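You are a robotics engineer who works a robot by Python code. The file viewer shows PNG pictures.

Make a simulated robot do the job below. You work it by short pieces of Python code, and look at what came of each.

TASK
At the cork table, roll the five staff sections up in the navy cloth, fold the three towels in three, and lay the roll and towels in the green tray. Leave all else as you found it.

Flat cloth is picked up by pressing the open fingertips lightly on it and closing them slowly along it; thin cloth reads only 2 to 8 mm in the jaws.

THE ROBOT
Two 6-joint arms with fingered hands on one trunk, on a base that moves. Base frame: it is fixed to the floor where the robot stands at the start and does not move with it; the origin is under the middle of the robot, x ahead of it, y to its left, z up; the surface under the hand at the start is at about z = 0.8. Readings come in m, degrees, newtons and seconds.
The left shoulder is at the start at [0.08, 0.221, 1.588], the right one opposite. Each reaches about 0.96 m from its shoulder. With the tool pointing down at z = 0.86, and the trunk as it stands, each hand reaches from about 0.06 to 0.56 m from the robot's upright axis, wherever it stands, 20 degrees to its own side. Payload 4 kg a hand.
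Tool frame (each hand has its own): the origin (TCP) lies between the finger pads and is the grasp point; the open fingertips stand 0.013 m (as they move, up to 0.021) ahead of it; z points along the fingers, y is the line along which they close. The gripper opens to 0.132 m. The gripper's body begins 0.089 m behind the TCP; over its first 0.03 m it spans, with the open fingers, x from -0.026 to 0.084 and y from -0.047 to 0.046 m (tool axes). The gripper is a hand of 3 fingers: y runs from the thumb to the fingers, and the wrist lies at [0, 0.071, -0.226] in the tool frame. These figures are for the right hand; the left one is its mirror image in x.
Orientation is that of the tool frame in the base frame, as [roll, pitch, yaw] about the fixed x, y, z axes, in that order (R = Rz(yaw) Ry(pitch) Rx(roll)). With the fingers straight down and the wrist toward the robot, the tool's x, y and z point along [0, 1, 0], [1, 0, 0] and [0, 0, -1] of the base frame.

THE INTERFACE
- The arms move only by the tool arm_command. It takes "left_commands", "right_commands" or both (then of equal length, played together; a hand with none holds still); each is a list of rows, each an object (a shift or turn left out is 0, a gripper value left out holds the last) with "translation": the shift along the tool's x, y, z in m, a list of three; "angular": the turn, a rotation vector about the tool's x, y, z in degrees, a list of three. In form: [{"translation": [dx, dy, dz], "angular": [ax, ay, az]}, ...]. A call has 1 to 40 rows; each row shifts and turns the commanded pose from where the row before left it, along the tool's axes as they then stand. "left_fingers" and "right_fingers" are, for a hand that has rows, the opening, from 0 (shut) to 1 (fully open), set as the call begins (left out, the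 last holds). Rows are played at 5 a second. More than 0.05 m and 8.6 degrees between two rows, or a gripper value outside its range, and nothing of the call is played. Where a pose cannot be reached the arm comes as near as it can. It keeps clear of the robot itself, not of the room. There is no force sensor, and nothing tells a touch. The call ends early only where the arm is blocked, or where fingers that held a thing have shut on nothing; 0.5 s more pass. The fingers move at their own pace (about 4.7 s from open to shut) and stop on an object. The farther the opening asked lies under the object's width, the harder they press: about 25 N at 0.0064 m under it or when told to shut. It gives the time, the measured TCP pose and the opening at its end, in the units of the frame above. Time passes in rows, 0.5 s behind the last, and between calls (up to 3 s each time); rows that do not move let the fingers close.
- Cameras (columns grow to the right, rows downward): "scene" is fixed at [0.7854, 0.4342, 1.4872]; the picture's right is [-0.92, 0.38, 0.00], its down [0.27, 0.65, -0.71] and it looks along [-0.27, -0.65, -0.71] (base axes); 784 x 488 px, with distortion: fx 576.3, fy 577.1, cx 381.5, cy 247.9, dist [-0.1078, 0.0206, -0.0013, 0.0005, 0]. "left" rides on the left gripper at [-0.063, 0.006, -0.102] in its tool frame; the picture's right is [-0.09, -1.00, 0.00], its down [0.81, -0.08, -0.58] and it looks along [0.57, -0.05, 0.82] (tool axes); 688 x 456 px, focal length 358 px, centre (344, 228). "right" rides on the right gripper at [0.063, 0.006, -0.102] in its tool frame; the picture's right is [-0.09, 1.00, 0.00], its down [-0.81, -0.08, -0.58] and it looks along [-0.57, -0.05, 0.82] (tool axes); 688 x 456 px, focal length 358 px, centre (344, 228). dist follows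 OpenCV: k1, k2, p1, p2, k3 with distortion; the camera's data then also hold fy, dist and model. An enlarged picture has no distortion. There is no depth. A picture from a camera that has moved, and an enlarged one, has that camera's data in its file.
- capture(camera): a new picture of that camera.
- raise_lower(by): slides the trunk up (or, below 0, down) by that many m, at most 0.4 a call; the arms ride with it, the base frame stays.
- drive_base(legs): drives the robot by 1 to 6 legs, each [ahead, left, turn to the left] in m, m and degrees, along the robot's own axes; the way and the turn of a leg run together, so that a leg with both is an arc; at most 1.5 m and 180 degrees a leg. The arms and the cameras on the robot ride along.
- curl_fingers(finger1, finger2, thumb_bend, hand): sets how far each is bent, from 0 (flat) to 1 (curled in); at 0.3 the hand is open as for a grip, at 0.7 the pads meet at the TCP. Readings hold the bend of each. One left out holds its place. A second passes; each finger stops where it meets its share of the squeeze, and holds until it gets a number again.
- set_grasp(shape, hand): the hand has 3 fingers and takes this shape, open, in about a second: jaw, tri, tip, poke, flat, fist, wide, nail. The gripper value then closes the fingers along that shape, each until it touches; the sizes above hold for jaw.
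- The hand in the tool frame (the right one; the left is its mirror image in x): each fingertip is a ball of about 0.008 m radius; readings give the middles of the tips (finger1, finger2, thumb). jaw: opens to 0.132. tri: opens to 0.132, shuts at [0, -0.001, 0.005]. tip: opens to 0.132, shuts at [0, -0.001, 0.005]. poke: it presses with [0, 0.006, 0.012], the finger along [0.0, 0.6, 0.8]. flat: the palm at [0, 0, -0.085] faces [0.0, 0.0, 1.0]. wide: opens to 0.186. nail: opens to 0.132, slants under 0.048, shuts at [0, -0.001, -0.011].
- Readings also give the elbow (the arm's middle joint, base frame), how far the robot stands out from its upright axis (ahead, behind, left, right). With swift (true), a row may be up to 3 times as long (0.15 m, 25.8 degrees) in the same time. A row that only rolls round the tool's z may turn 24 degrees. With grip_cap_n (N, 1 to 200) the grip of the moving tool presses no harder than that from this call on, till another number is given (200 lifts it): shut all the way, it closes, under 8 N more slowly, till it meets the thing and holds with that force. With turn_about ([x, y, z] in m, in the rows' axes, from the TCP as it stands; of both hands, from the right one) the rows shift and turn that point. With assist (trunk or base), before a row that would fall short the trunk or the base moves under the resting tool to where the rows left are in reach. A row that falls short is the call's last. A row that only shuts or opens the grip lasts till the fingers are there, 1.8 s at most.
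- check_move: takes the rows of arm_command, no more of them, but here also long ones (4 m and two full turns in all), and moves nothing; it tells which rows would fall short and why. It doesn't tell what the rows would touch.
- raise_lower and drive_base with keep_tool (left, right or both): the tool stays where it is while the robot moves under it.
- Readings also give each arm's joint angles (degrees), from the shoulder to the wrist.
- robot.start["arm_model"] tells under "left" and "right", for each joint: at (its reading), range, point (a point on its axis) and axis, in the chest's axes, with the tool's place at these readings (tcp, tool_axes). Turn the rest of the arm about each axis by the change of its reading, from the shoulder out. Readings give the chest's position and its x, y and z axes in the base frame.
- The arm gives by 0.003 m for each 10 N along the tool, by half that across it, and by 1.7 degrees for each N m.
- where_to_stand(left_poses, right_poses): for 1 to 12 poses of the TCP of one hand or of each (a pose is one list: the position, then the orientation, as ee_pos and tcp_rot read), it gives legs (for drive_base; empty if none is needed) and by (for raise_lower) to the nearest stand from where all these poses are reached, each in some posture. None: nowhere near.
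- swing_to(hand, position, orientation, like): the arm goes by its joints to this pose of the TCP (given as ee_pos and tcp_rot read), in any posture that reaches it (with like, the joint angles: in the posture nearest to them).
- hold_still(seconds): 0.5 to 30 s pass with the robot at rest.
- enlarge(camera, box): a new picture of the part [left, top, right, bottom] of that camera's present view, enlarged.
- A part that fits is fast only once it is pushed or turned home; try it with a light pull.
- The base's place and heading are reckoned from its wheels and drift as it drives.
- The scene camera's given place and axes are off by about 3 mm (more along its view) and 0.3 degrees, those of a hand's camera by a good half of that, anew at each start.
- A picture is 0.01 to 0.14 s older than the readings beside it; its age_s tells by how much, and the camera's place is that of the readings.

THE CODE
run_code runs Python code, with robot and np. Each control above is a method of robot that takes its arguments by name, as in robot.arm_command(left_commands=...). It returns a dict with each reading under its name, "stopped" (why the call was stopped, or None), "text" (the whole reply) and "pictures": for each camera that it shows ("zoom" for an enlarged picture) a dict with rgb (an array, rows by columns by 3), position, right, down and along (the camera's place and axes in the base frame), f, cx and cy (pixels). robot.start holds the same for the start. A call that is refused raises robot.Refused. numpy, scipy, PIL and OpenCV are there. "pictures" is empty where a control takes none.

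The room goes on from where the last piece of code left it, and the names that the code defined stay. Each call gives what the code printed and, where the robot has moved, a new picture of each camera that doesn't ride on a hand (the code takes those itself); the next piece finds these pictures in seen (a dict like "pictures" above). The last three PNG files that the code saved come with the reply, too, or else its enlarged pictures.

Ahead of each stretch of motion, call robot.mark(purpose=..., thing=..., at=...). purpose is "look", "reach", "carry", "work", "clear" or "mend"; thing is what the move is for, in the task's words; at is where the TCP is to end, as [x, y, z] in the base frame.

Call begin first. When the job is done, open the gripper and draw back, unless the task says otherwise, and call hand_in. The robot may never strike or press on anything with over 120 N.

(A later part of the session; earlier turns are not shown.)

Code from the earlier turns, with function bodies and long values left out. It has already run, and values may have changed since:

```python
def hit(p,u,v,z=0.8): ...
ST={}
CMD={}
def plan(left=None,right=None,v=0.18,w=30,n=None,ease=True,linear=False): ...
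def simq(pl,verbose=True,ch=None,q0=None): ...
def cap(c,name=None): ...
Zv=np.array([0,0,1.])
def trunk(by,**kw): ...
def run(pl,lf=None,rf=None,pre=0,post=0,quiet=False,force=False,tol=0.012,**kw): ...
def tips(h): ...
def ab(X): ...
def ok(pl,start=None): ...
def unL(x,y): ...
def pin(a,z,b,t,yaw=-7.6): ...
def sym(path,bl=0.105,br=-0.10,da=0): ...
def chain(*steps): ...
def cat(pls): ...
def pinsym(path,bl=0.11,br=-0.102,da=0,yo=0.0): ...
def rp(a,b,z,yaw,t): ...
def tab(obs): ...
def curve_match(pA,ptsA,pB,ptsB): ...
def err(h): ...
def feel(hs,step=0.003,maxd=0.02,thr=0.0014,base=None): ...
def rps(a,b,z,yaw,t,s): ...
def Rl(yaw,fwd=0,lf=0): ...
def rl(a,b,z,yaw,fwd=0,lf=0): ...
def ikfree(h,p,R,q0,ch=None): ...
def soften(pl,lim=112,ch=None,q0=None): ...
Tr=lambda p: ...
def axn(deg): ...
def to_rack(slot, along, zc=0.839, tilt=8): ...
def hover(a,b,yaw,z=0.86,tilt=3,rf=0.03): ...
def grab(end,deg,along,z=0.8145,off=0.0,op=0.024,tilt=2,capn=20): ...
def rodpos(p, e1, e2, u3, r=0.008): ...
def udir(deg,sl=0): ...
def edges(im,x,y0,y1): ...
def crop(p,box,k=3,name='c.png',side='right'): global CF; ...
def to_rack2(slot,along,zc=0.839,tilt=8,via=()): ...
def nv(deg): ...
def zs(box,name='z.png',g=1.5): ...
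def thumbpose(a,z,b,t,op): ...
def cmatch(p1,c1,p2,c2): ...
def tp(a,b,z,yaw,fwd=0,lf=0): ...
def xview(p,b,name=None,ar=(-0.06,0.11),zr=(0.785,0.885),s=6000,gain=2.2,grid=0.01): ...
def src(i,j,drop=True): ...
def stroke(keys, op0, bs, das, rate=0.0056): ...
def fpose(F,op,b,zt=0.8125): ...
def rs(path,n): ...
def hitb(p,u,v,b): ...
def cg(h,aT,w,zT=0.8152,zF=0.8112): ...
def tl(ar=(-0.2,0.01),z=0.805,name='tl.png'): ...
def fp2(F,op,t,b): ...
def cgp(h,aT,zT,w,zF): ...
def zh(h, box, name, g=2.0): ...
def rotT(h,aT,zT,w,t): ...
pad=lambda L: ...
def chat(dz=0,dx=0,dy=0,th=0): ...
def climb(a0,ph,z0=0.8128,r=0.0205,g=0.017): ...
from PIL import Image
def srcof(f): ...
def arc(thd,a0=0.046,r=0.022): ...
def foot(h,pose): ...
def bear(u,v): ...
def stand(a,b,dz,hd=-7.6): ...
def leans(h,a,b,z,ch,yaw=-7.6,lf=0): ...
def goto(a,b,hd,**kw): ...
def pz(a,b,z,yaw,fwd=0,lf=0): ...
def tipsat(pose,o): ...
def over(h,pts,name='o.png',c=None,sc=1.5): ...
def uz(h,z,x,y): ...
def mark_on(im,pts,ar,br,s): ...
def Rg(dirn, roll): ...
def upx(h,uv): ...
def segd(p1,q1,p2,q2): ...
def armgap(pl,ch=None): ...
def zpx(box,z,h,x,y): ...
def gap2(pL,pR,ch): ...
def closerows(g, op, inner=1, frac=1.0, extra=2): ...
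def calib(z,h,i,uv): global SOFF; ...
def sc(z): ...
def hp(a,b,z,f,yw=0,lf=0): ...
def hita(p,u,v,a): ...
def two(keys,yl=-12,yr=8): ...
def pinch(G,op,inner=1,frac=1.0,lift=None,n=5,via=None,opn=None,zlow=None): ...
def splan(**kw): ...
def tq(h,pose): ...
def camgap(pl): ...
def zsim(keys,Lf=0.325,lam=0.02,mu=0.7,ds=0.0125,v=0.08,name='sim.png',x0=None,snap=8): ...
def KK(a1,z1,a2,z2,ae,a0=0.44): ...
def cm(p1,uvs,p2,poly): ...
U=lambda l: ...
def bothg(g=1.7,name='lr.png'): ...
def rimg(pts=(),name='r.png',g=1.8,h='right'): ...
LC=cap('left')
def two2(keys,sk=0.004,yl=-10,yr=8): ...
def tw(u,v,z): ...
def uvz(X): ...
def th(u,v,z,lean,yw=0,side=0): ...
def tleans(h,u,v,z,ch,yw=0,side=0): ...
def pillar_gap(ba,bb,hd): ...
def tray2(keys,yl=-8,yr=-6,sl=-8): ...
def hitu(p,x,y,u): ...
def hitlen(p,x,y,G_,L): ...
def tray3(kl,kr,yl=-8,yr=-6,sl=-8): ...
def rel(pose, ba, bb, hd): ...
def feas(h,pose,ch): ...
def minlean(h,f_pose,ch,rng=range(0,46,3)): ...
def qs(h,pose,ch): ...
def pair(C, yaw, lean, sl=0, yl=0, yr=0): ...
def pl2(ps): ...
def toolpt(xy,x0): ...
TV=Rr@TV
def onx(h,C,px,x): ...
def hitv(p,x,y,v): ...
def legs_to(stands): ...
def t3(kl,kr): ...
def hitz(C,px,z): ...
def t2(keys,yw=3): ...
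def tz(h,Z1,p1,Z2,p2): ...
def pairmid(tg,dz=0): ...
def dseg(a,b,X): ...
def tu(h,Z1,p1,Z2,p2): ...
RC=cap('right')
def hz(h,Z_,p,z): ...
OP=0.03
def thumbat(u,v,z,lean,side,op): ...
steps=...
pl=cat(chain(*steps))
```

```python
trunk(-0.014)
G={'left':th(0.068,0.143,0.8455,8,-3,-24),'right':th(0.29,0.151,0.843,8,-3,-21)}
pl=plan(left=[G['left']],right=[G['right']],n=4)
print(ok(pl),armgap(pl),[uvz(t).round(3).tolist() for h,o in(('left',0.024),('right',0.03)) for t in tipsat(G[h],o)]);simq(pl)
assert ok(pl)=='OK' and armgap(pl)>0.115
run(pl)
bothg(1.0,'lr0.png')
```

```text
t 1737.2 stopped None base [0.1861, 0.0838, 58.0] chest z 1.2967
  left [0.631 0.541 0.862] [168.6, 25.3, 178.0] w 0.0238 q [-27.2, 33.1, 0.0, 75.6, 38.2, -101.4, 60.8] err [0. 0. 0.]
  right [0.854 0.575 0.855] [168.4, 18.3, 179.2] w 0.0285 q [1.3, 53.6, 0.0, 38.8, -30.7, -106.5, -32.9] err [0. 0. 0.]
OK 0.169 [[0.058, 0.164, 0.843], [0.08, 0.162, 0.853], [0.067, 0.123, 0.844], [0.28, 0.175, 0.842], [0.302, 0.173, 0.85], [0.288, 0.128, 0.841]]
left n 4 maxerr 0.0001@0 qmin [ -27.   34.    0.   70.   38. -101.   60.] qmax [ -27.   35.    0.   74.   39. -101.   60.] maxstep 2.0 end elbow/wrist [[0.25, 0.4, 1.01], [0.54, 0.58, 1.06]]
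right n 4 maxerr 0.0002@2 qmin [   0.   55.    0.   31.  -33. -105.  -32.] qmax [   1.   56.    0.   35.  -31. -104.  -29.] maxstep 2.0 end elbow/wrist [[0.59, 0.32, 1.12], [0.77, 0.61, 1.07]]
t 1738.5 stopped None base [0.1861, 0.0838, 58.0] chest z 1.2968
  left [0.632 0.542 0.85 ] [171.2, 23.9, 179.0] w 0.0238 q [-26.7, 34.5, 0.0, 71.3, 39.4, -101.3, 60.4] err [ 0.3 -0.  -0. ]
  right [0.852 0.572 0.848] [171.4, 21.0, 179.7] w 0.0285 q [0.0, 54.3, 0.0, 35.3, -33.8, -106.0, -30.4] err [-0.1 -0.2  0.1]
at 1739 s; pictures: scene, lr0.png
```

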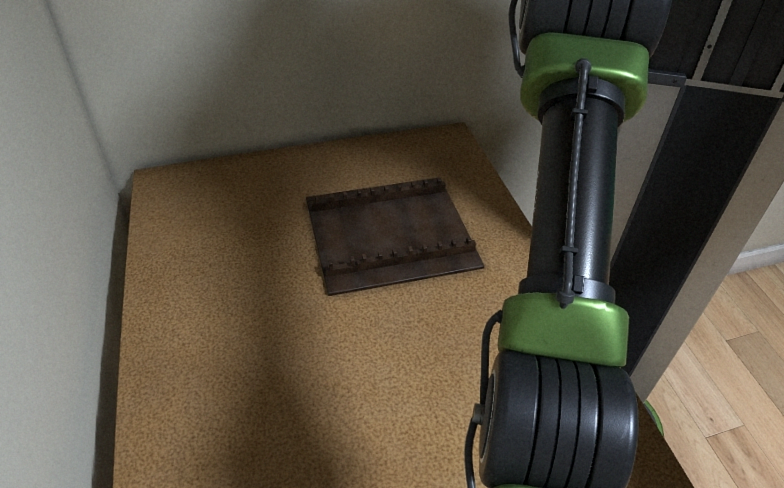

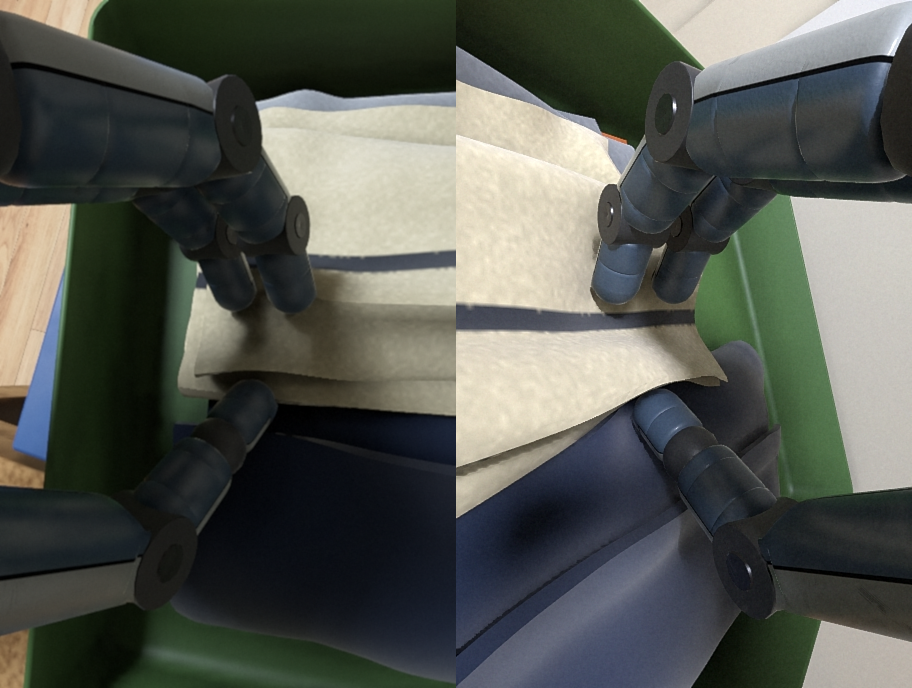

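```python
rl_=closerows(CMD['left'],0.03,-1,0.45);rl_=[(p-Zv*0.005*min(1,(k+1)/2),R) for k,(p,R) in enumerate(rl_)]
rr_=closerows(CMD['right'],0.03,-1,0.6)
run({'left':[(CMD['left'][0]-Zv*0.004,CMD['left'][1])]},quiet=True)
run({'left':rl_,'right':rr_},0,0,grip_cap_n=22,quiet=True)
pl=plan(left=[th(0.068,0.148,0.876,14,-3,-20)],right=[th(0.29,0.15,0.876,14,-3,-17)],n=4);print(ok(pl),armgap(pl))
run(pl)
print(ST['left_fingertips'],ST['right_fingertips'])
bothg(1.1,'lr.png');ZL=zh('left',(150,250,456,520),'zl.png',1.4);ZR=zh('right',(456,250,760,540),'zr.png',1.0)
```

```text
OK 0.162
t 1742.5 stopped None base [0.1861, 0.0838, 58.0] chest z 1.2968
  left [0.632 0.546 0.88 ] [165.3, 19.5, 177.5] w 0.0 q [-28.9, 36.7, 0.0, 74.2, 32.8, -105.7, 64.5] err [ 0.4 -0.2 -0.4]
  right [0.852 0.57  0.88 ] [165.4, 16.9, 178.3] w 0.0 q [2.3, 50.1, 0.0, 50.2, -29.0, -111.6, -36.8] err [-0.5 -0.8 -0.3]
[[-0.012, 0.0084, 0.0069], [0.0125, 0.0066, 0.0072], [-0.0006, -0.0084, 0.0057]] [[0.0117, 0.0058, 0.0045], [-0.0123, 0.007, 0.0069], [0.0006, -0.0109, 0.0045]]
at 1743 s; pictures: scene, lr.png, zl.png, zr.png
```

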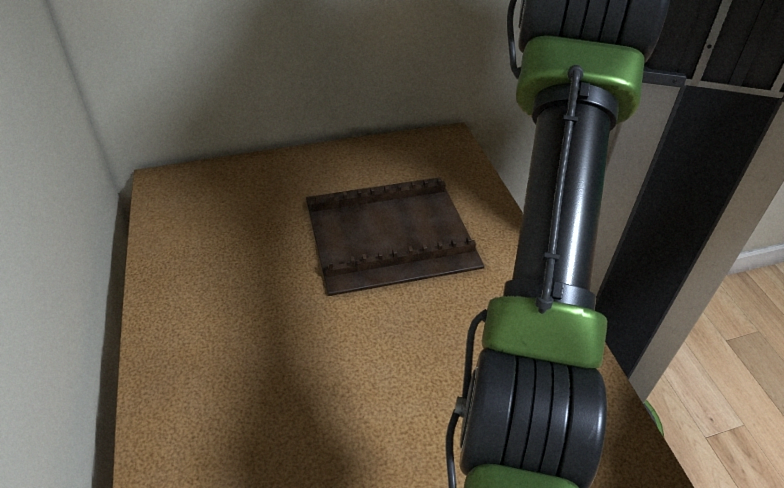

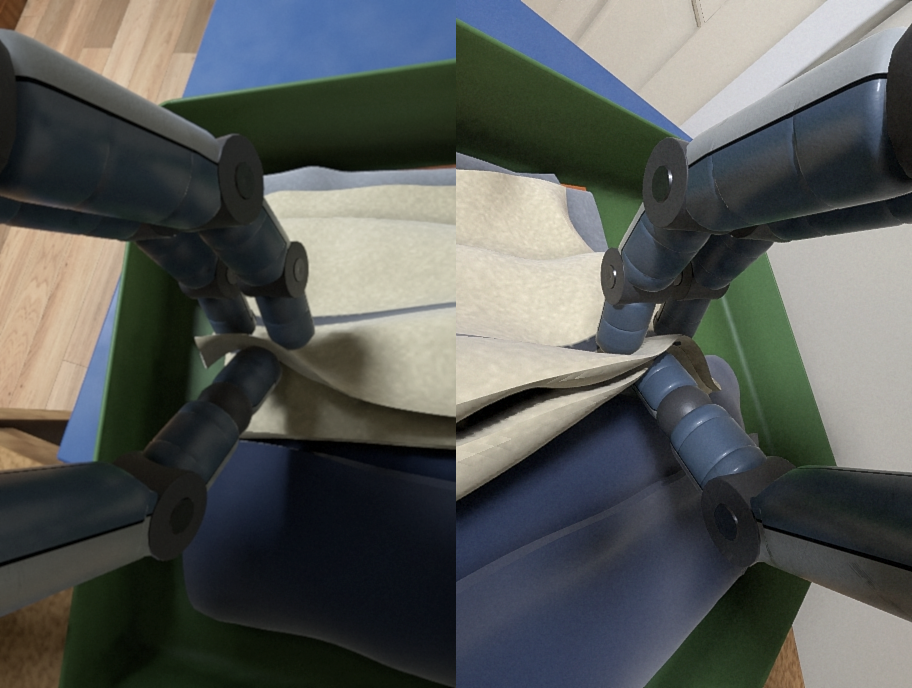

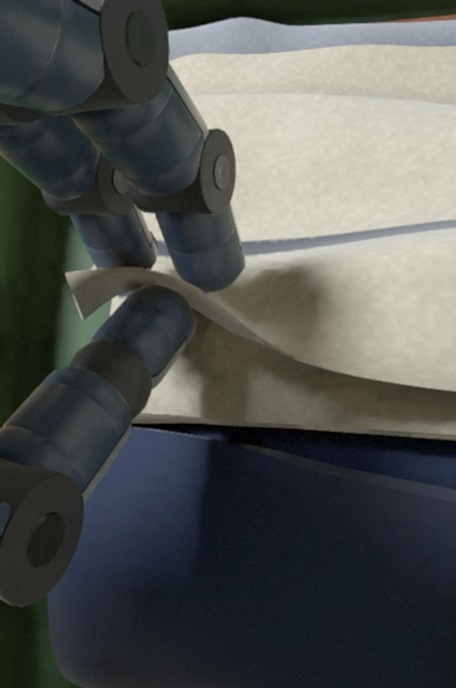

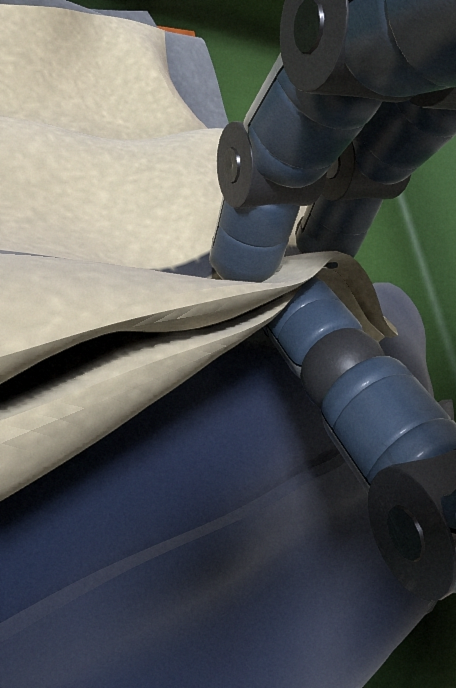

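```python
pl=plan(left=[th(0.066,0.16,0.897,18,-3,-20)],right=[th(0.288,0.155,0.888,17,-3,-14)],n=3);print(ok(pl),armgap(pl))
run(pl,quiet=True)
OP=0.036
b={'right':[th(0.288,0.155-0.012*k/8,0.888+0.008*k/8,17+3*k/8,-3,-14) for k in range(1,9)]}
print(ok(b));run(b,rf=OP)
bothg(1.1,'lr.png');ZL=zh('left',(150,250,456,520),'zl.png',1.4);ZR=zh('right',(456,250,760,540),'zr.png',1.0)
```

```text
OK 0.163
OK
t 1745.7 stopped None base [0.1861, 0.0838, 58.0] chest z 1.2968
  left [0.628 0.558 0.901] [161.1, 19.0, 176.2] w 0.0 q [-29.1, 37.1, 0.0, 77.2, 29.3, -107.8, 64.3] err [ 0.5  0.5 -0.5]
  right [0.851 0.563 0.901] [159.5, 13.2, 178.0] w 0.0372 q [4.8, 46.9, 0.0, 60.4, -23.9, -114.4, -41.1] err [ 0.  -0.1  0.2]
at 1746 s; pictures: scene, lr.png, zl.png, zr.png
```

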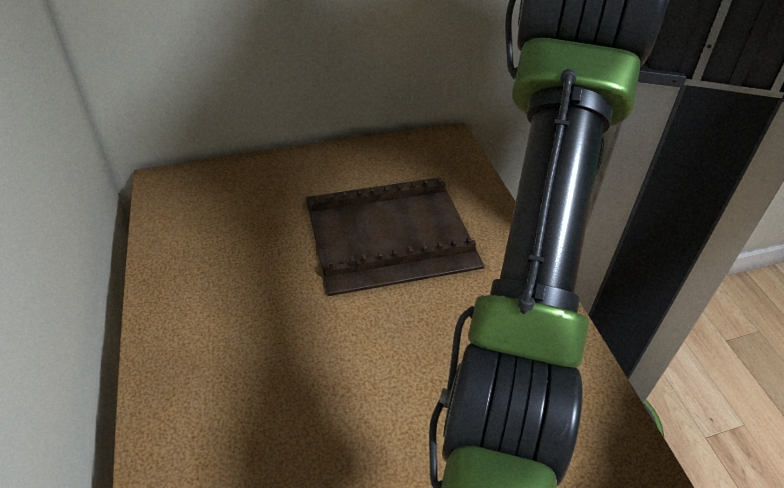

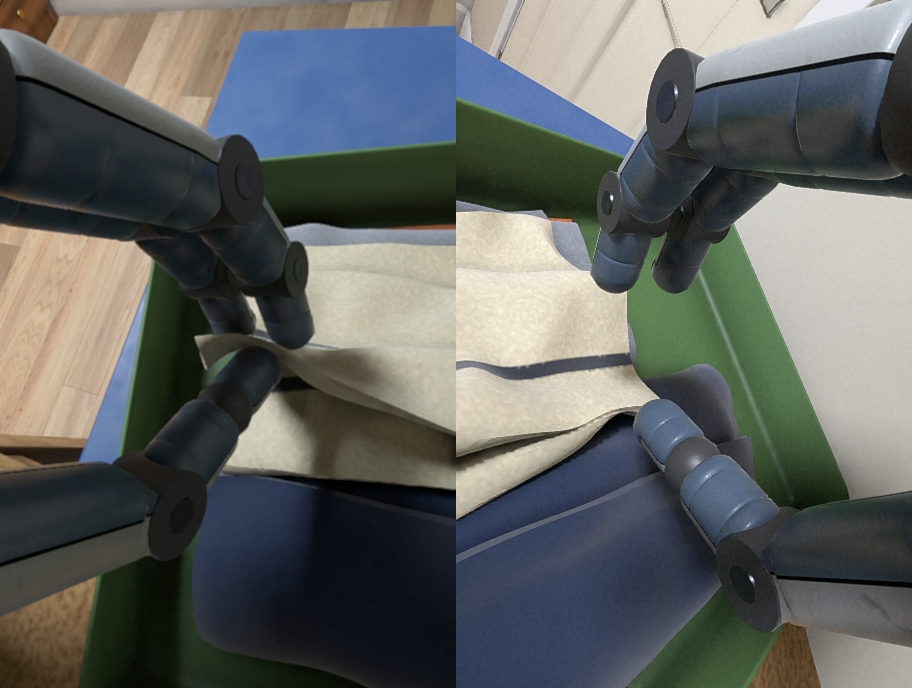

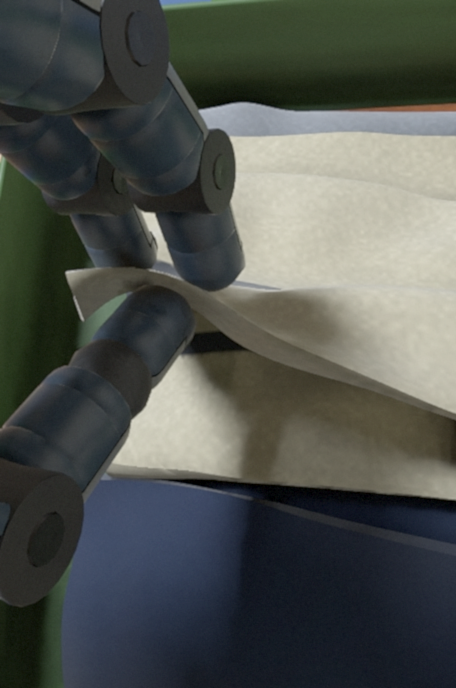

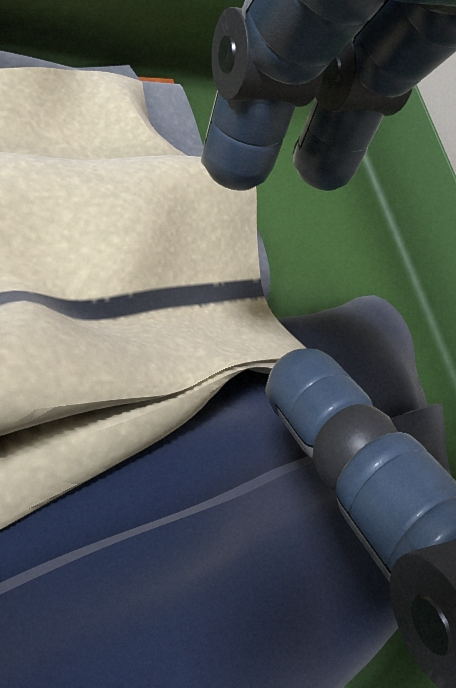

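```python
ZRp=ZR;RCp=RC
pl=plan(right=[th(0.255,0.112,0.892,30,-3,-4)],n=5);pl['left']=[CMD['left']]*len(pl['right']);print(ok(pl),armgap(pl),camgap(pl));simq(pl)
assert ok(pl)=='OK' and armgap(pl)>0.115
run({'right':pl['right']})
bothg(1.1,'lr.png');ZR=zh('right',(456,230,800,520),'zr.png',1.0)
```

```text
right hand would fall short: row 2, 3, 4 (row 2: joint 5 at its end (1 is at the shoulder); short by 0.004 m and 1.0 degrees; the last pose is in reach with the trunk moved by 0.05 m; with assist the robot looks for a place from which the rows are in reach) 0.181 [0.117 0.114 0.113 0.115 0.116]
right n 5 maxerr 0.0191@4 qmin [   5.   38.    0.   60.  -22. -115.  -47.] qmax [  10.   47.    0.   75.  -10. -114.  -41.] maxstep 5.0 end elbow/wrist [[0.59, 0.23, 1.03], [0.81, 0.48, 1.13]]
left n 5 maxerr 0.0000@0 qmin [ -29.   38.    0.   76.   29. -107.   64.] qmax [ -29.   38.    0.   76.   29. -107.   64.] maxstep 0.0 end elbow/wrist [[0.26, 0.4, 1.02], [0.55, 0.56, 1.12]]
Traceback (most recent call last):
  File "code672", line 3, in <module>
    assert ok(pl)=='OK' and armgap(pl)>0.115
           ^^^^^^^^^^^^^^^^^^^^^^^^^^^^^^^^^
AssertionError
at 1746 s; pictures: scene
```

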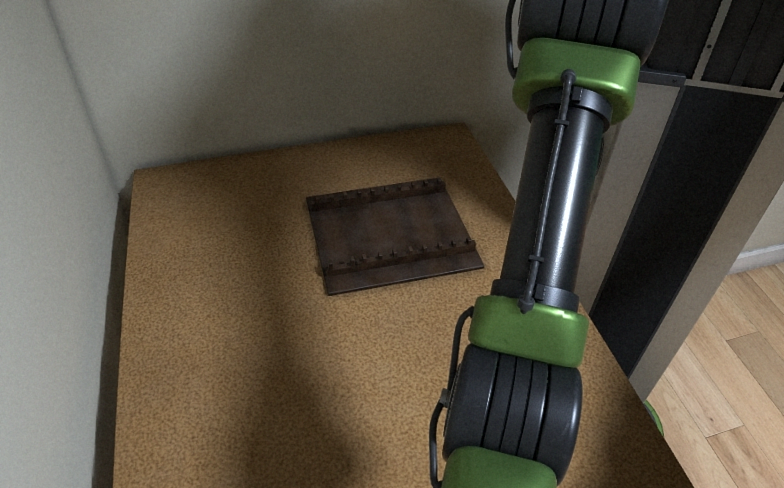

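```python
pl=splan(right=[th(0.255,0.118,0.885,38,-3,-4)],n=6,lim=114);pl['left']=[CMD['left']]*len(pl['right']);print(ok(pl),armgap(pl),camgap(pl));simq(pl)
assert ok(pl)=='OK' and armgap(pl)>0.115
run({'right':pl['right']})
bothg(1.1,'lr.png');ZR=zh('right',(456,230,800,520),'zr.png',1.0)
```

```text
OK 0.181 [0.117 0.115 0.115 0.118 0.121 0.123]
right n 6 maxerr 0.0001@0 qmin [   5.   35.    0.   60.  -22. -114.  -46.] qmax [  12.   47.    0.   79.   -4. -112.  -41.] maxstep 6.0 end elbow/wrist [[0.58, 0.21, 1.01], [0.81, 0.45, 1.11]]
left n 6 maxerr 0.0000@0 qmin [ -29.   38.    0.   76.   29. -107.   64.] qmax [ -29.   38.    0.   76.   29. -107.   64.] maxstep 0.0 end elbow/wrist [[0.26, 0.4, 1.02], [0.55, 0.56, 1.12]]
t 1747.2 stopped None base [0.1861, 0.0838, 58.0] chest z 1.2968
  left [0.628 0.558 0.901] [161.1, 19.0, 176.2] w 0.0 q [-29.1, 37.1, 0.0, 77.1, 29.4, -107.7, 64.3] err [ 0.4  0.5 -0.5]
  right [0.821 0.533 0.889] [142.0, 3.5, -179.6] w 0.0372 q [12.0, 33.8, 0.0, 80.5, -4.2, -113.1, -46.0] err [-0.4 -0.6  0.1]
at 1747 s; pictures: scene, lr.png, zr.png
```

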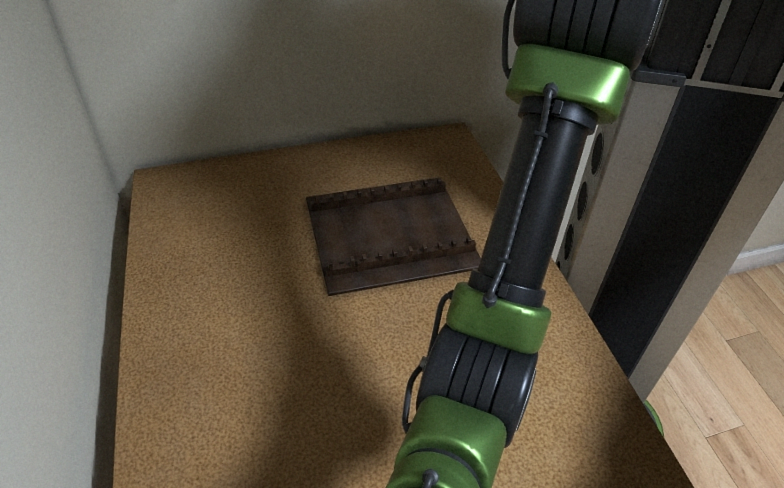

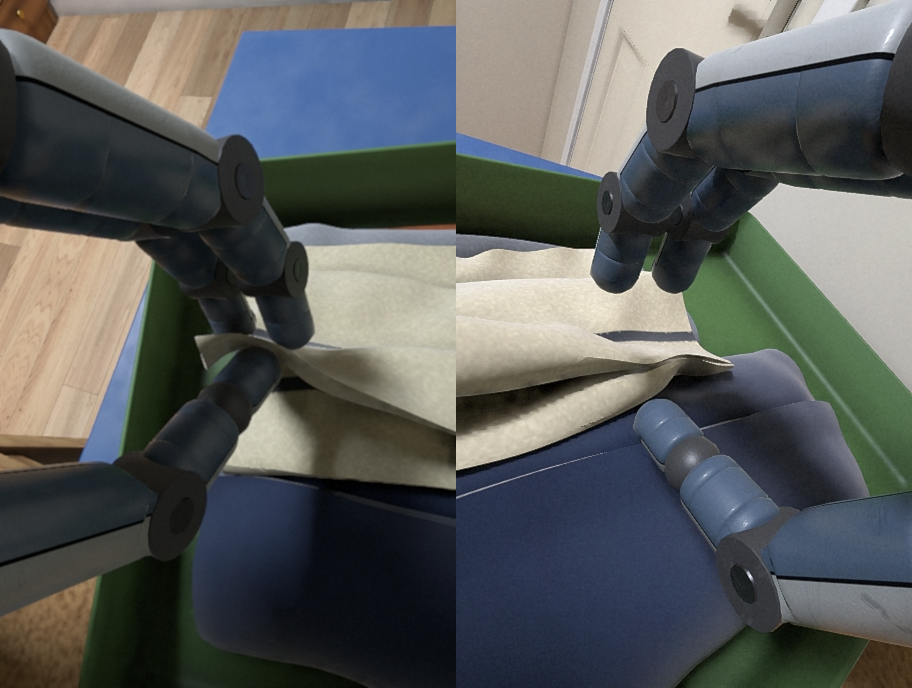

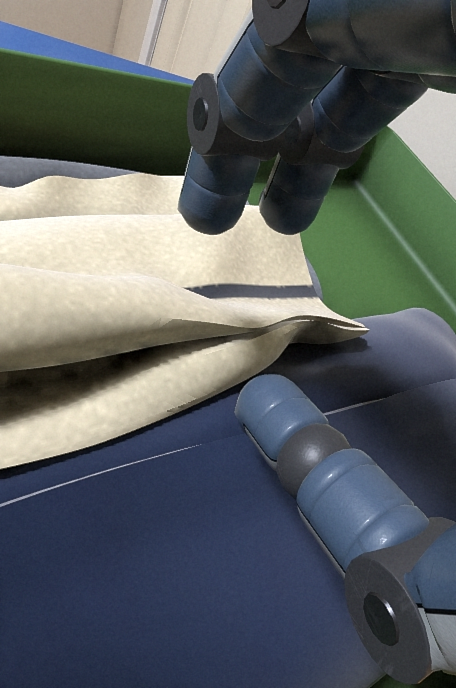

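```python
def cmatch2(h,Z1,P1,Z2,P2,zs_=np.arange(0.825,0.885,0.001)):
    out=[]
    for p in P1:
        best=None
        for z in zs_:
            X=hit(Z1,*uz(h,Z1,*p),z);Q=np.array([hit(Z2,*uz(h,Z2,*q),z) for q in P2])
            d=min(dseg(Q[i],Q[i+1],X) for i in range(len(Q)-1))
            if best is None or d<best[0]: best=(d,uvz(X).round(3).tolist())
        out.append((best[1],round(best[0],4)))
    return out
print('hem',cmatch2('right',ZRp,[(0,435),(50,422),(100,411),(150,399),(190,385)],ZR,[(0,370),(60,364),(120,353),(190,340),(240,334),(270,328)]))
print('near fold',cmatch2('right',ZRp,[(0,528),(80,490),(150,447),(200,413)],ZR,[(0,468),(80,448),(160,418),(230,385),(270,365),(295,340)]))
print('ridge/crest',cmatch2('right',ZRp,[(60,408),(130,399)],ZR,[(120,335),(172,318),(215,324),(260,325)]))
for z in(0.84,0.85,0.86):print(z,[hz('right',ZR,p,z) for p in[(0,370),(60,364),(120,353),(190,340)]])
```

```text
hem [([0.235, 0.13, 0.849], np.float64(0.0001)), ([0.244, 0.129, 0.85], np.float64(0.0002)), ([0.254, 0.128, 0.852], np.float64(0.0001)), ([0.267, 0.126, 0.852], np.float64(0.0002)), ([0.278, 0.126, 0.852], np.float64(0.0002))]
near fold [([0.233, 0.112, 0.838], np.float64(0.0)), ([0.249, 0.113, 0.842], np.float64(0.0001)), ([0.267, 0.115, 0.843], np.float64(0.0)), ([0.282, 0.118, 0.846], np.float64(0.0001))]
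ridge/crest [([0.243, 0.131, 0.861], np.float64(0.0001)), ([0.259, 0.128, 0.858], np.float64(0.0))]
0.84 [[0.201, 0.138, 0.84], [0.215, 0.136, 0.84], [0.232, 0.135, 0.84], [0.256, 0.135, 0.84]]
0.85 [[0.2, 0.132, 0.85], [0.213, 0.13, 0.85], [0.228, 0.13, 0.85], [0.25, 0.129, 0.85]]
0.86 [[0.198, 0.126, 0.86], [0.21, 0.124, 0.86], [0.224, 0.124, 0.86], [0.244, 0.124, 0.86]]
at 1747 s; pictures: none, as the robot has not moved
```

```python
pl=splan(right=[thumbat(0.247,0.11,0.853,36,-4,OP),thumbat(0.245,0.13,0.8485,34,-4,OP)],n=6,lim=114);pl['left']=[CMD['left']]*len(pl['right']);print(ok(pl),armgap(pl),camgap(pl));simq(pl)
assert ok(pl)=='OK' and armgap(pl)>0.115
run({'right':pl['right']})
RC=cap('right');Z0=zh('right',(500,260,780,500),'z0.png',1.0)
```

```text
OK 0.19 [0.122 0.12  0.117 0.114 0.111 0.11 ]
right n 6 maxerr 0.0001@1 qmin [   8.   35.    0.   69.   -7. -112.  -46.] qmax [  12.   39.    0.   78.   -4. -110.  -42.] maxstep 3.0 end elbow/wrist [[0.58, 0.24, 1.03], [0.8, 0.5, 1.09]]
left n 6 maxerr 0.0000@0 qmin [ -29.   38.    0.   76.   29. -107.   64.] qmax [ -29.   38.    0.   76.   29. -107.   64.] maxstep 0.0 end elbow/wrist [[0.26, 0.4, 1.02], [0.55, 0.56, 1.12]]
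t 1748.9 stopped None base [0.1861, 0.0838, 58.0] chest z 1.2968
  left [0.628 0.558 0.901] [161.1, 19.0, 176.1] w 0.0 q [-29.1, 37.1, 0.0, 77.1, 29.3, -107.7, 64.3] err [ 0.5  0.4 -0.5]
  right [0.809 0.566 0.866] [145.8, 3.8, -179.3] w 0.0372 q [7.8, 37.4, 0.0, 71.2, -7.1, -110.2, -42.6] err [-0.4 -0.6 -0. ]
at 1749 s; pictures: scene, z0.png
```

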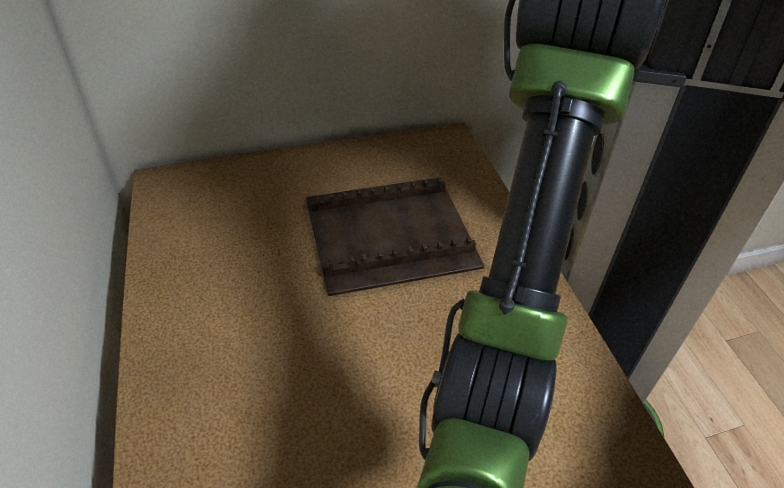

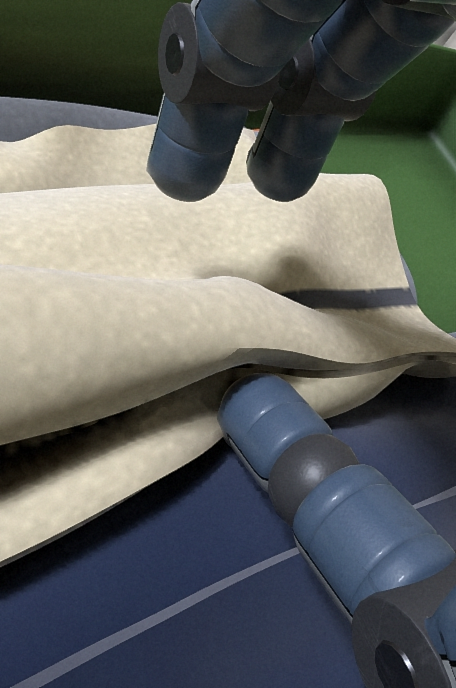

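```python
p0,R0=CMD['right']
rows=[(p0+TV*0.006*min(1,k/4)-Zv*0.002*min(1,k/4),R0) for k in range(1,10)]
run({'right':rows},rf=0,grip_cap_n=22,quiet=True)
RC=cap('right');Z0=zh('right',(500,260,780,500),'z0.png',1.0)
pl=splan(right=[th(0.245,0.172,0.898,34,-3,-4)],left=[th(0.066,0.172,0.90,22,-3,-18)],n=4,lim=114);print(ok(pl),armgap(pl),camgap(pl))
run(pl)
print(ST['left_fingertips'],ST['right_fingertips'])
bothg(1.1,'lr.png');ZR=zh('right',(456,260,800,560),'zr.png',1.1)
```

```text
OK 0.186 [0.107 0.097 0.089 0.086]
t 1753.4 stopped None base [0.1861, 0.0838, 58.0] chest z 1.2968
  left [0.627 0.57  0.904] [157.3, 16.7, 175.5] w 0.0 q [-29.8, 38.0, 0.0, 76.4, 24.7, -108.1, 63.9] err [ 0.5  0.3 -0.2]
  right [0.806 0.586 0.902] [145.8, 3.8, -179.3] w 0.0 q [6.4, 41.1, 0.0, 70.6, -7.2, -113.5, -41.7] err [-0.5 -0.9 -0. ]
[[-0.012, 0.0084, 0.0069], [0.0125, 0.0066, 0.0072], [-0.0006, -0.0084, 0.0057]] [[0.0126, 0.0061, 0.0056], [-0.0115, 0.0057, 0.0069], [-0.0006, -0.0049, 0.0052]]
at 1754 s; pictures: scene, z0.png, lr.png, zr.png
```

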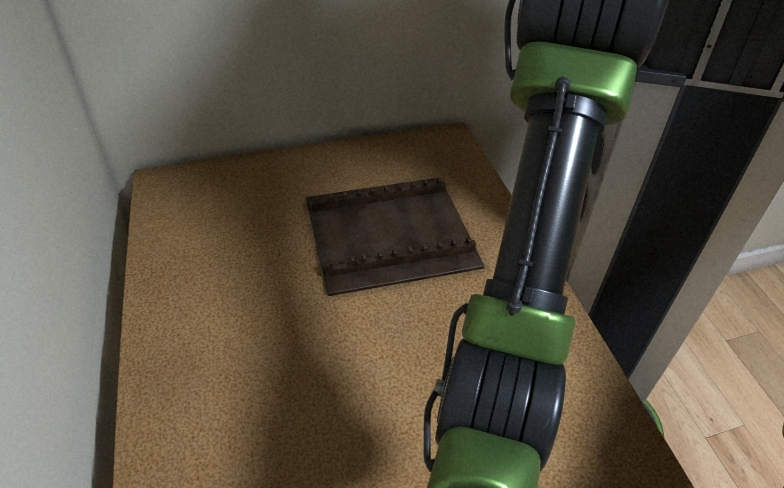

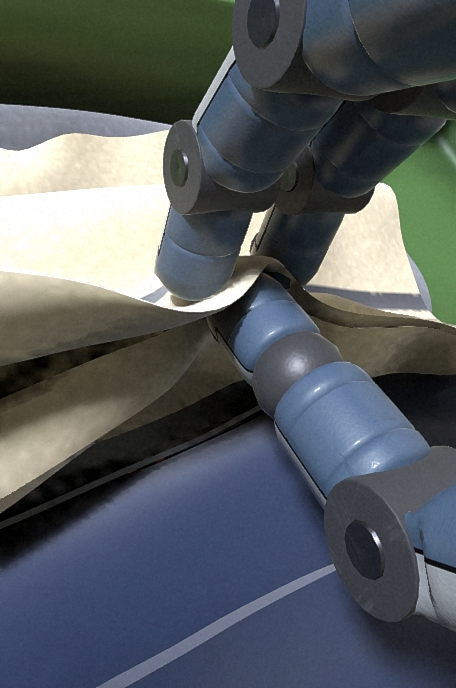

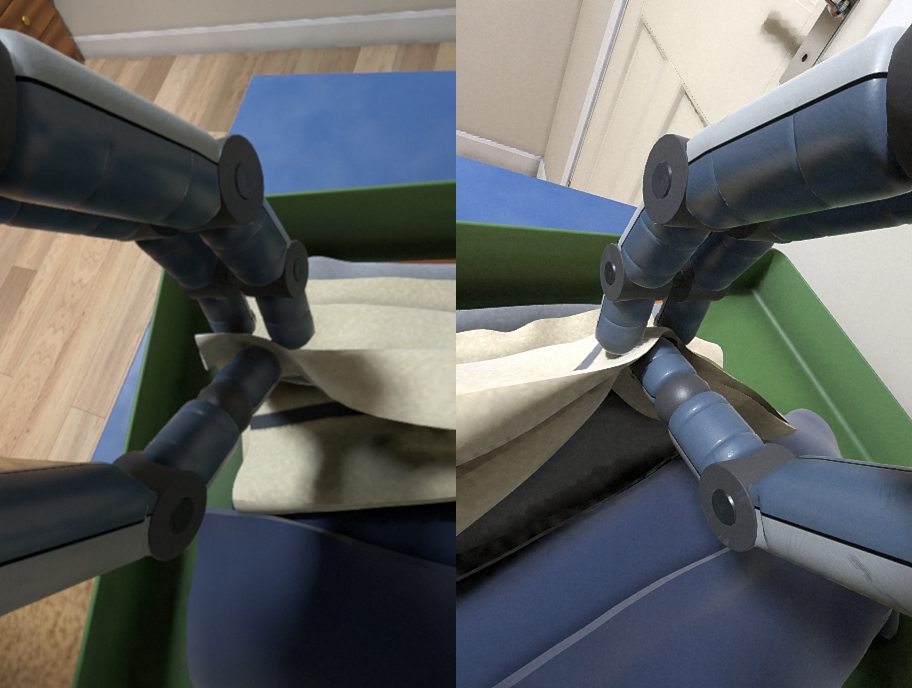

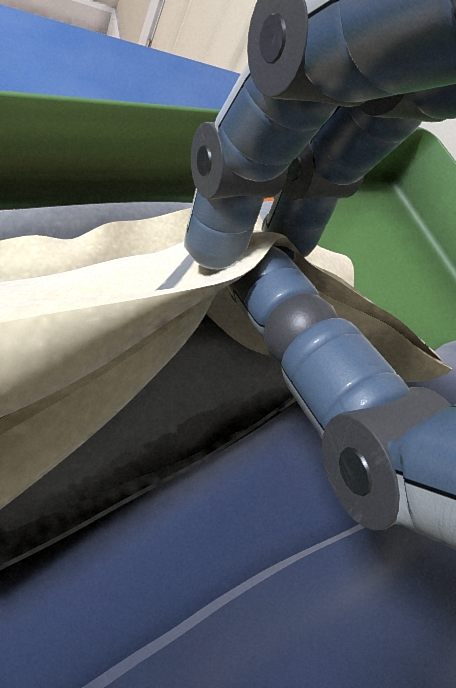

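```python
OP=0.04
a=splan(right=[th(0.245,0.145,0.872,36,-3,-3)],left=[th(0.068,0.16,0.905,22,-3,-20)],n=4,lim=114)
run(a,quiet=True)
b=splan(right=[th(0.24,0.135,0.878,38,-3,-1),th(0.19,0.108,0.89,46,-3,10)],left=[th(0.069,0.16,0.91,22,-3,-21),th(0.07,0.16,0.918,22,-3,-22)],n=10,lim=114,ease=False)
print(ok(b),armgap(b),camgap(b))
assert ok(b)=='OK' and camgap(b).min()>0.065
run({h:[CMD[h]]*3+b[h] for h in b},rf=OP)
bothg(1.1,'lr.png');ZR=zh('right',(456,230,800,520),'zr.png',1.1)
```

```text
OK 0.2 [0.11  0.112 0.114 0.115 0.117 0.118 0.12  0.121 0.122 0.123]
t 1762.6 stopped None base [0.1861, 0.0838, 58.0] chest z 1.2968
  left [0.632 0.558 0.922] [156.8, 20.5, 174.0] w 0.0 q [-30.2, 36.6, 0.0, 81.2, 26.7, -108.2, 63.7] err [0.1 0.1 0. ]
  right [0.759 0.516 0.893] [131.2, -3.6, -170.4] w 0.0409 q [14.7, 25.6, 0.0, 91.4, 10.2, -114.5, -51.5] err [-0.5 -0.6 -0.2]
at 1763 s; pictures: scene, lr.png, zr.png
```

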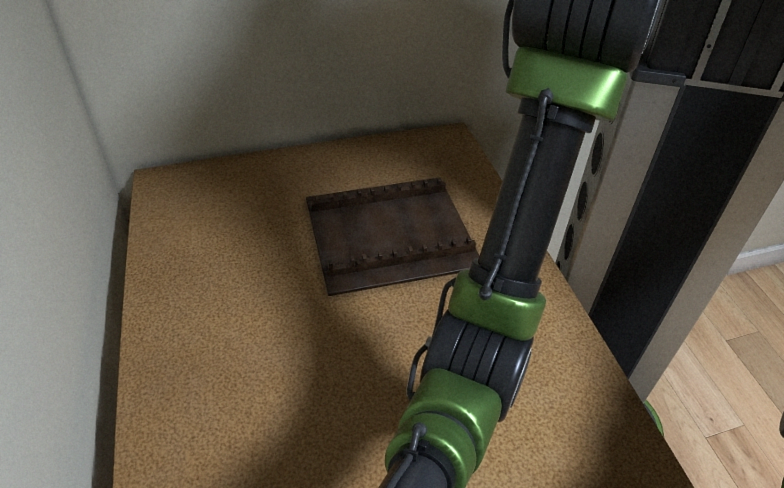

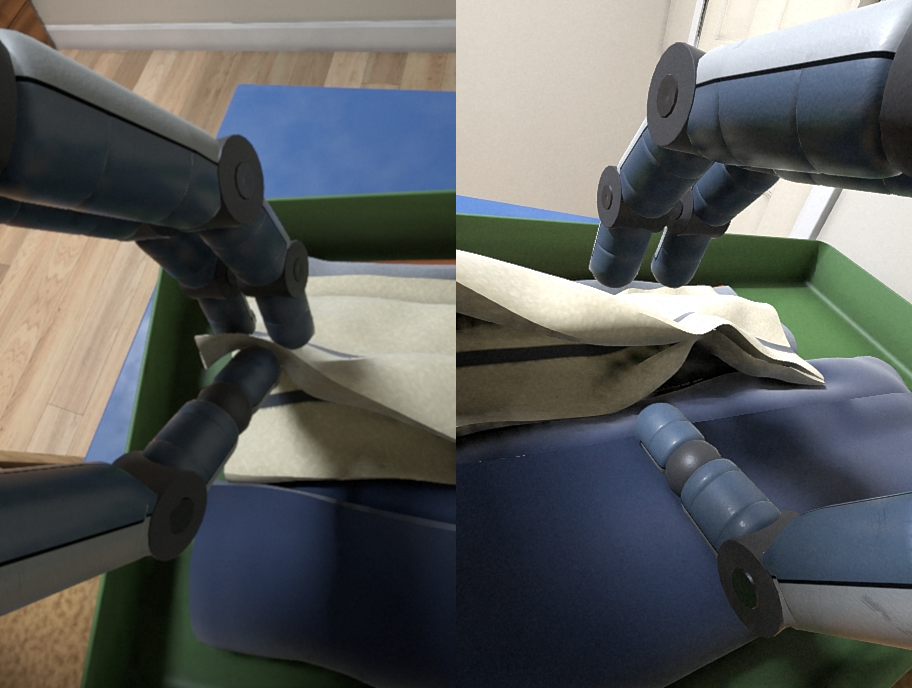

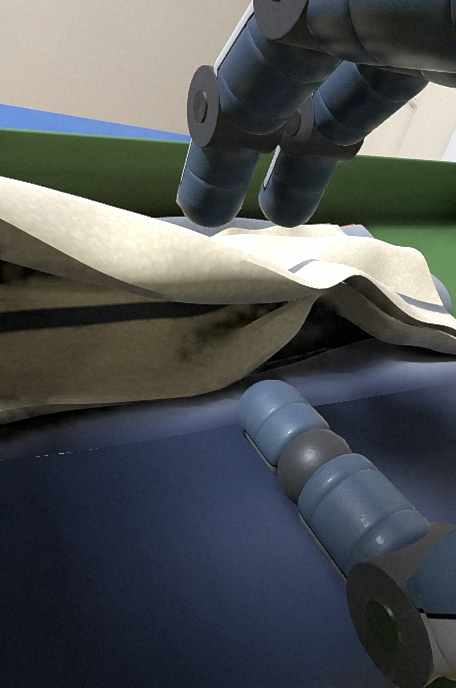

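```python
Z1=zh('right',(660,290,770,390),'z1.png',2.0);Z2=zh('right',(740,320,840,400),'z2.png',1.6)
Image.fromarray(np.hstack([np.array(Image.open('z1.png')),np.array(Image.open('z2.png'))])).save('z.png')
```

```text
at 1763 s; pictures: z1.png, z2.png, z.png
```

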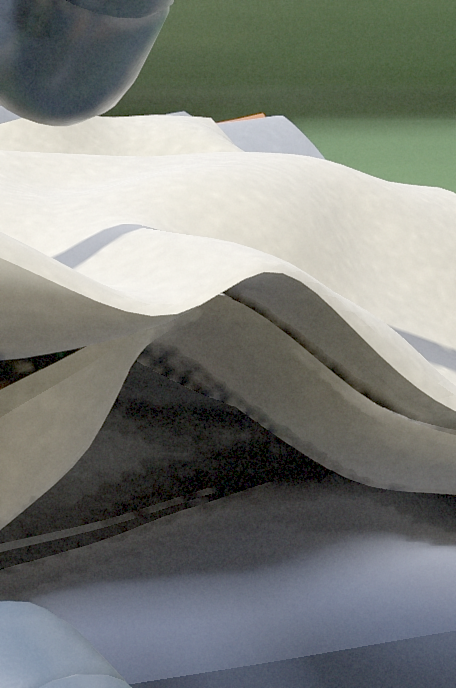

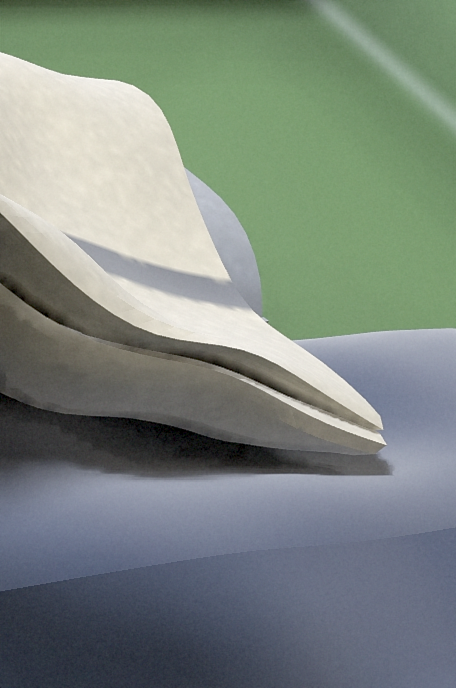

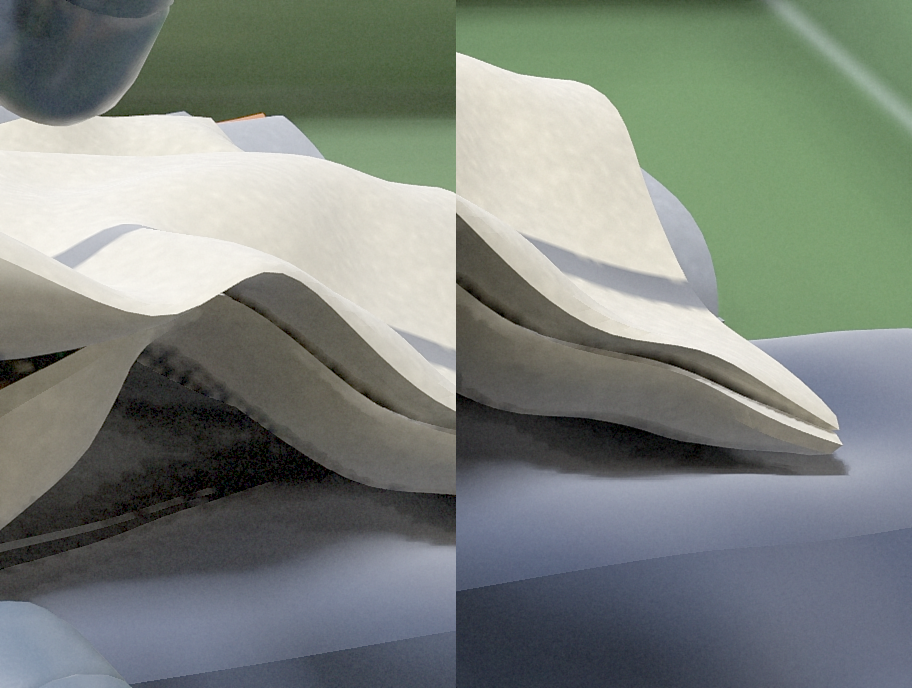

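```python
def hv(h,Z_,p,v): return hitv(Z_,*uz(h,Z_,*p),v).round(3).tolist()
for v in(0.125,0.14,0.155):
    print(v,'hem',[hv('right',ZR,p,v) for p in[(0,218),(80,265),(160,300),(240,304),(325,290)]])
print('fold',[hz('right',ZR,p,0.842) for p in[(0,410),(100,402),(200,392),(260,368)]],[hz('right',ZR,p,0.83) for p in[(0,322),(150,313)]])
for v in(0.13,0.145,0.16): print(v,'L hem',[hitv(LC,*unL(*p),v).round(3).tolist() for p in[(320,385),(390,410),(455,438)]])
print([uvz(t).round(3).tolist() for t in tips('right')],uvz(RC['position']))
```

```text
0.125 hem [[0.133, 0.125, 0.904], [0.148, 0.125, 0.89], [0.168, 0.125, 0.876], [0.193, 0.125, 0.871], [0.224, 0.125, 0.874]]
0.14 hem [[0.133, 0.14, 0.894], [0.15, 0.14, 0.878], [0.173, 0.14, 0.862], [0.202, 0.14, 0.857], [0.237, 0.14, 0.859]]
0.155 hem [[0.132, 0.155, 0.884], [0.151, 0.155, 0.866], [0.178, 0.155, 0.848], [0.211, 0.155, 0.842], [0.251, 0.155, 0.845]]
fold [[0.127, 0.123, 0.842], [0.152, 0.12, 0.842], [0.182, 0.116, 0.842], [0.206, 0.121, 0.842]] [[0.127, 0.171, 0.83], [0.178, 0.167, 0.83]]
0.13 L hem [[0.088, 0.13, 0.989], [0.099, 0.13, 0.975], [0.119, 0.13, 0.945]]
0.145 L hem [[0.091, 0.145, 0.926], [0.119, 0.145, 0.891], [0.167, 0.145, 0.82]]
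0.16 L hem [[0.094, 0.16, 0.862], [0.138, 0.16, 0.807], [0.214, 0.16, 0.695]]
[[0.178, 0.126, 0.912], [0.201, 0.127, 0.909], [0.19, 0.088, 0.868]] [0.137 0.027 0.968]
at 1763 s; pictures: none, as the robot has not moved
```

```python
steps=[dict(right=[thumbat(0.167,0.108,0.86,50,12,OP),thumbat(0.165,0.15,0.856,47,12,OP)],n=7),
       dict(right=[thumbat(0.24,0.152,0.856,42,4,OP)],n=8)]
pls=chain(*steps);pl=cat(pls);pl['left']=[CMD['left']]*len(pl['right']);print(ok(pl),armgap(pl),camgap(pl).min());simq(pl)
assert ok(pl)=='OK' and camgap(pl).min()>0.06
run(pls[0],quiet=True)
RC=cap('right');Z0=zh('right',(456,230,800,520),'z0.png',1.2)
run(pls[1])
bothg(1.2,'lr.png');ZR=zh('right',(500,260,840,540),'zr.png',1.3)
```

```text
OK 0.168 0.087
right n 15 maxerr 0.0002@1 qmin [   9.   26.    0.   65.    4. -114.  -51.] qmax [  15.   40.    0.   90.   14. -106.  -47.] maxstep 3.0 end elbow/wrist [[0.59, 0.24, 1.04], [0.82, 0.49, 1.09]]
left n 15 maxerr 0.0001@0 qmin [ -30.   37.    0.   80.   26. -108.   64.] qmax [ -30.   37.    0.   80.   26. -108.   64.] maxstep 0.0 end elbow/wrist [[0.26, 0.39, 1.02], [0.55, 0.54, 1.14]]
t 1766.4 stopped None base [0.1861, 0.0838, 58.0] chest z 1.2968
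  left [0.632 0.558 0.922] [156.8, 20.5, 174.0] w 0.0 q [-30.2, 36.6, 0.0, 81.3, 26.6, -108.3, 63.7] err [ 0.3  0.1 -0.1]
  right [0.803 0.586 0.878] [137.9, -2.7, -174.6] w 0.0409 q [10.3, 39.4, 0.0, 67.7, 3.5, -107.5, -46.6] err [-0.2 -0.7  0.5]
at 1766 s; pictures: scene, z0.png, lr.png, zr.png
```

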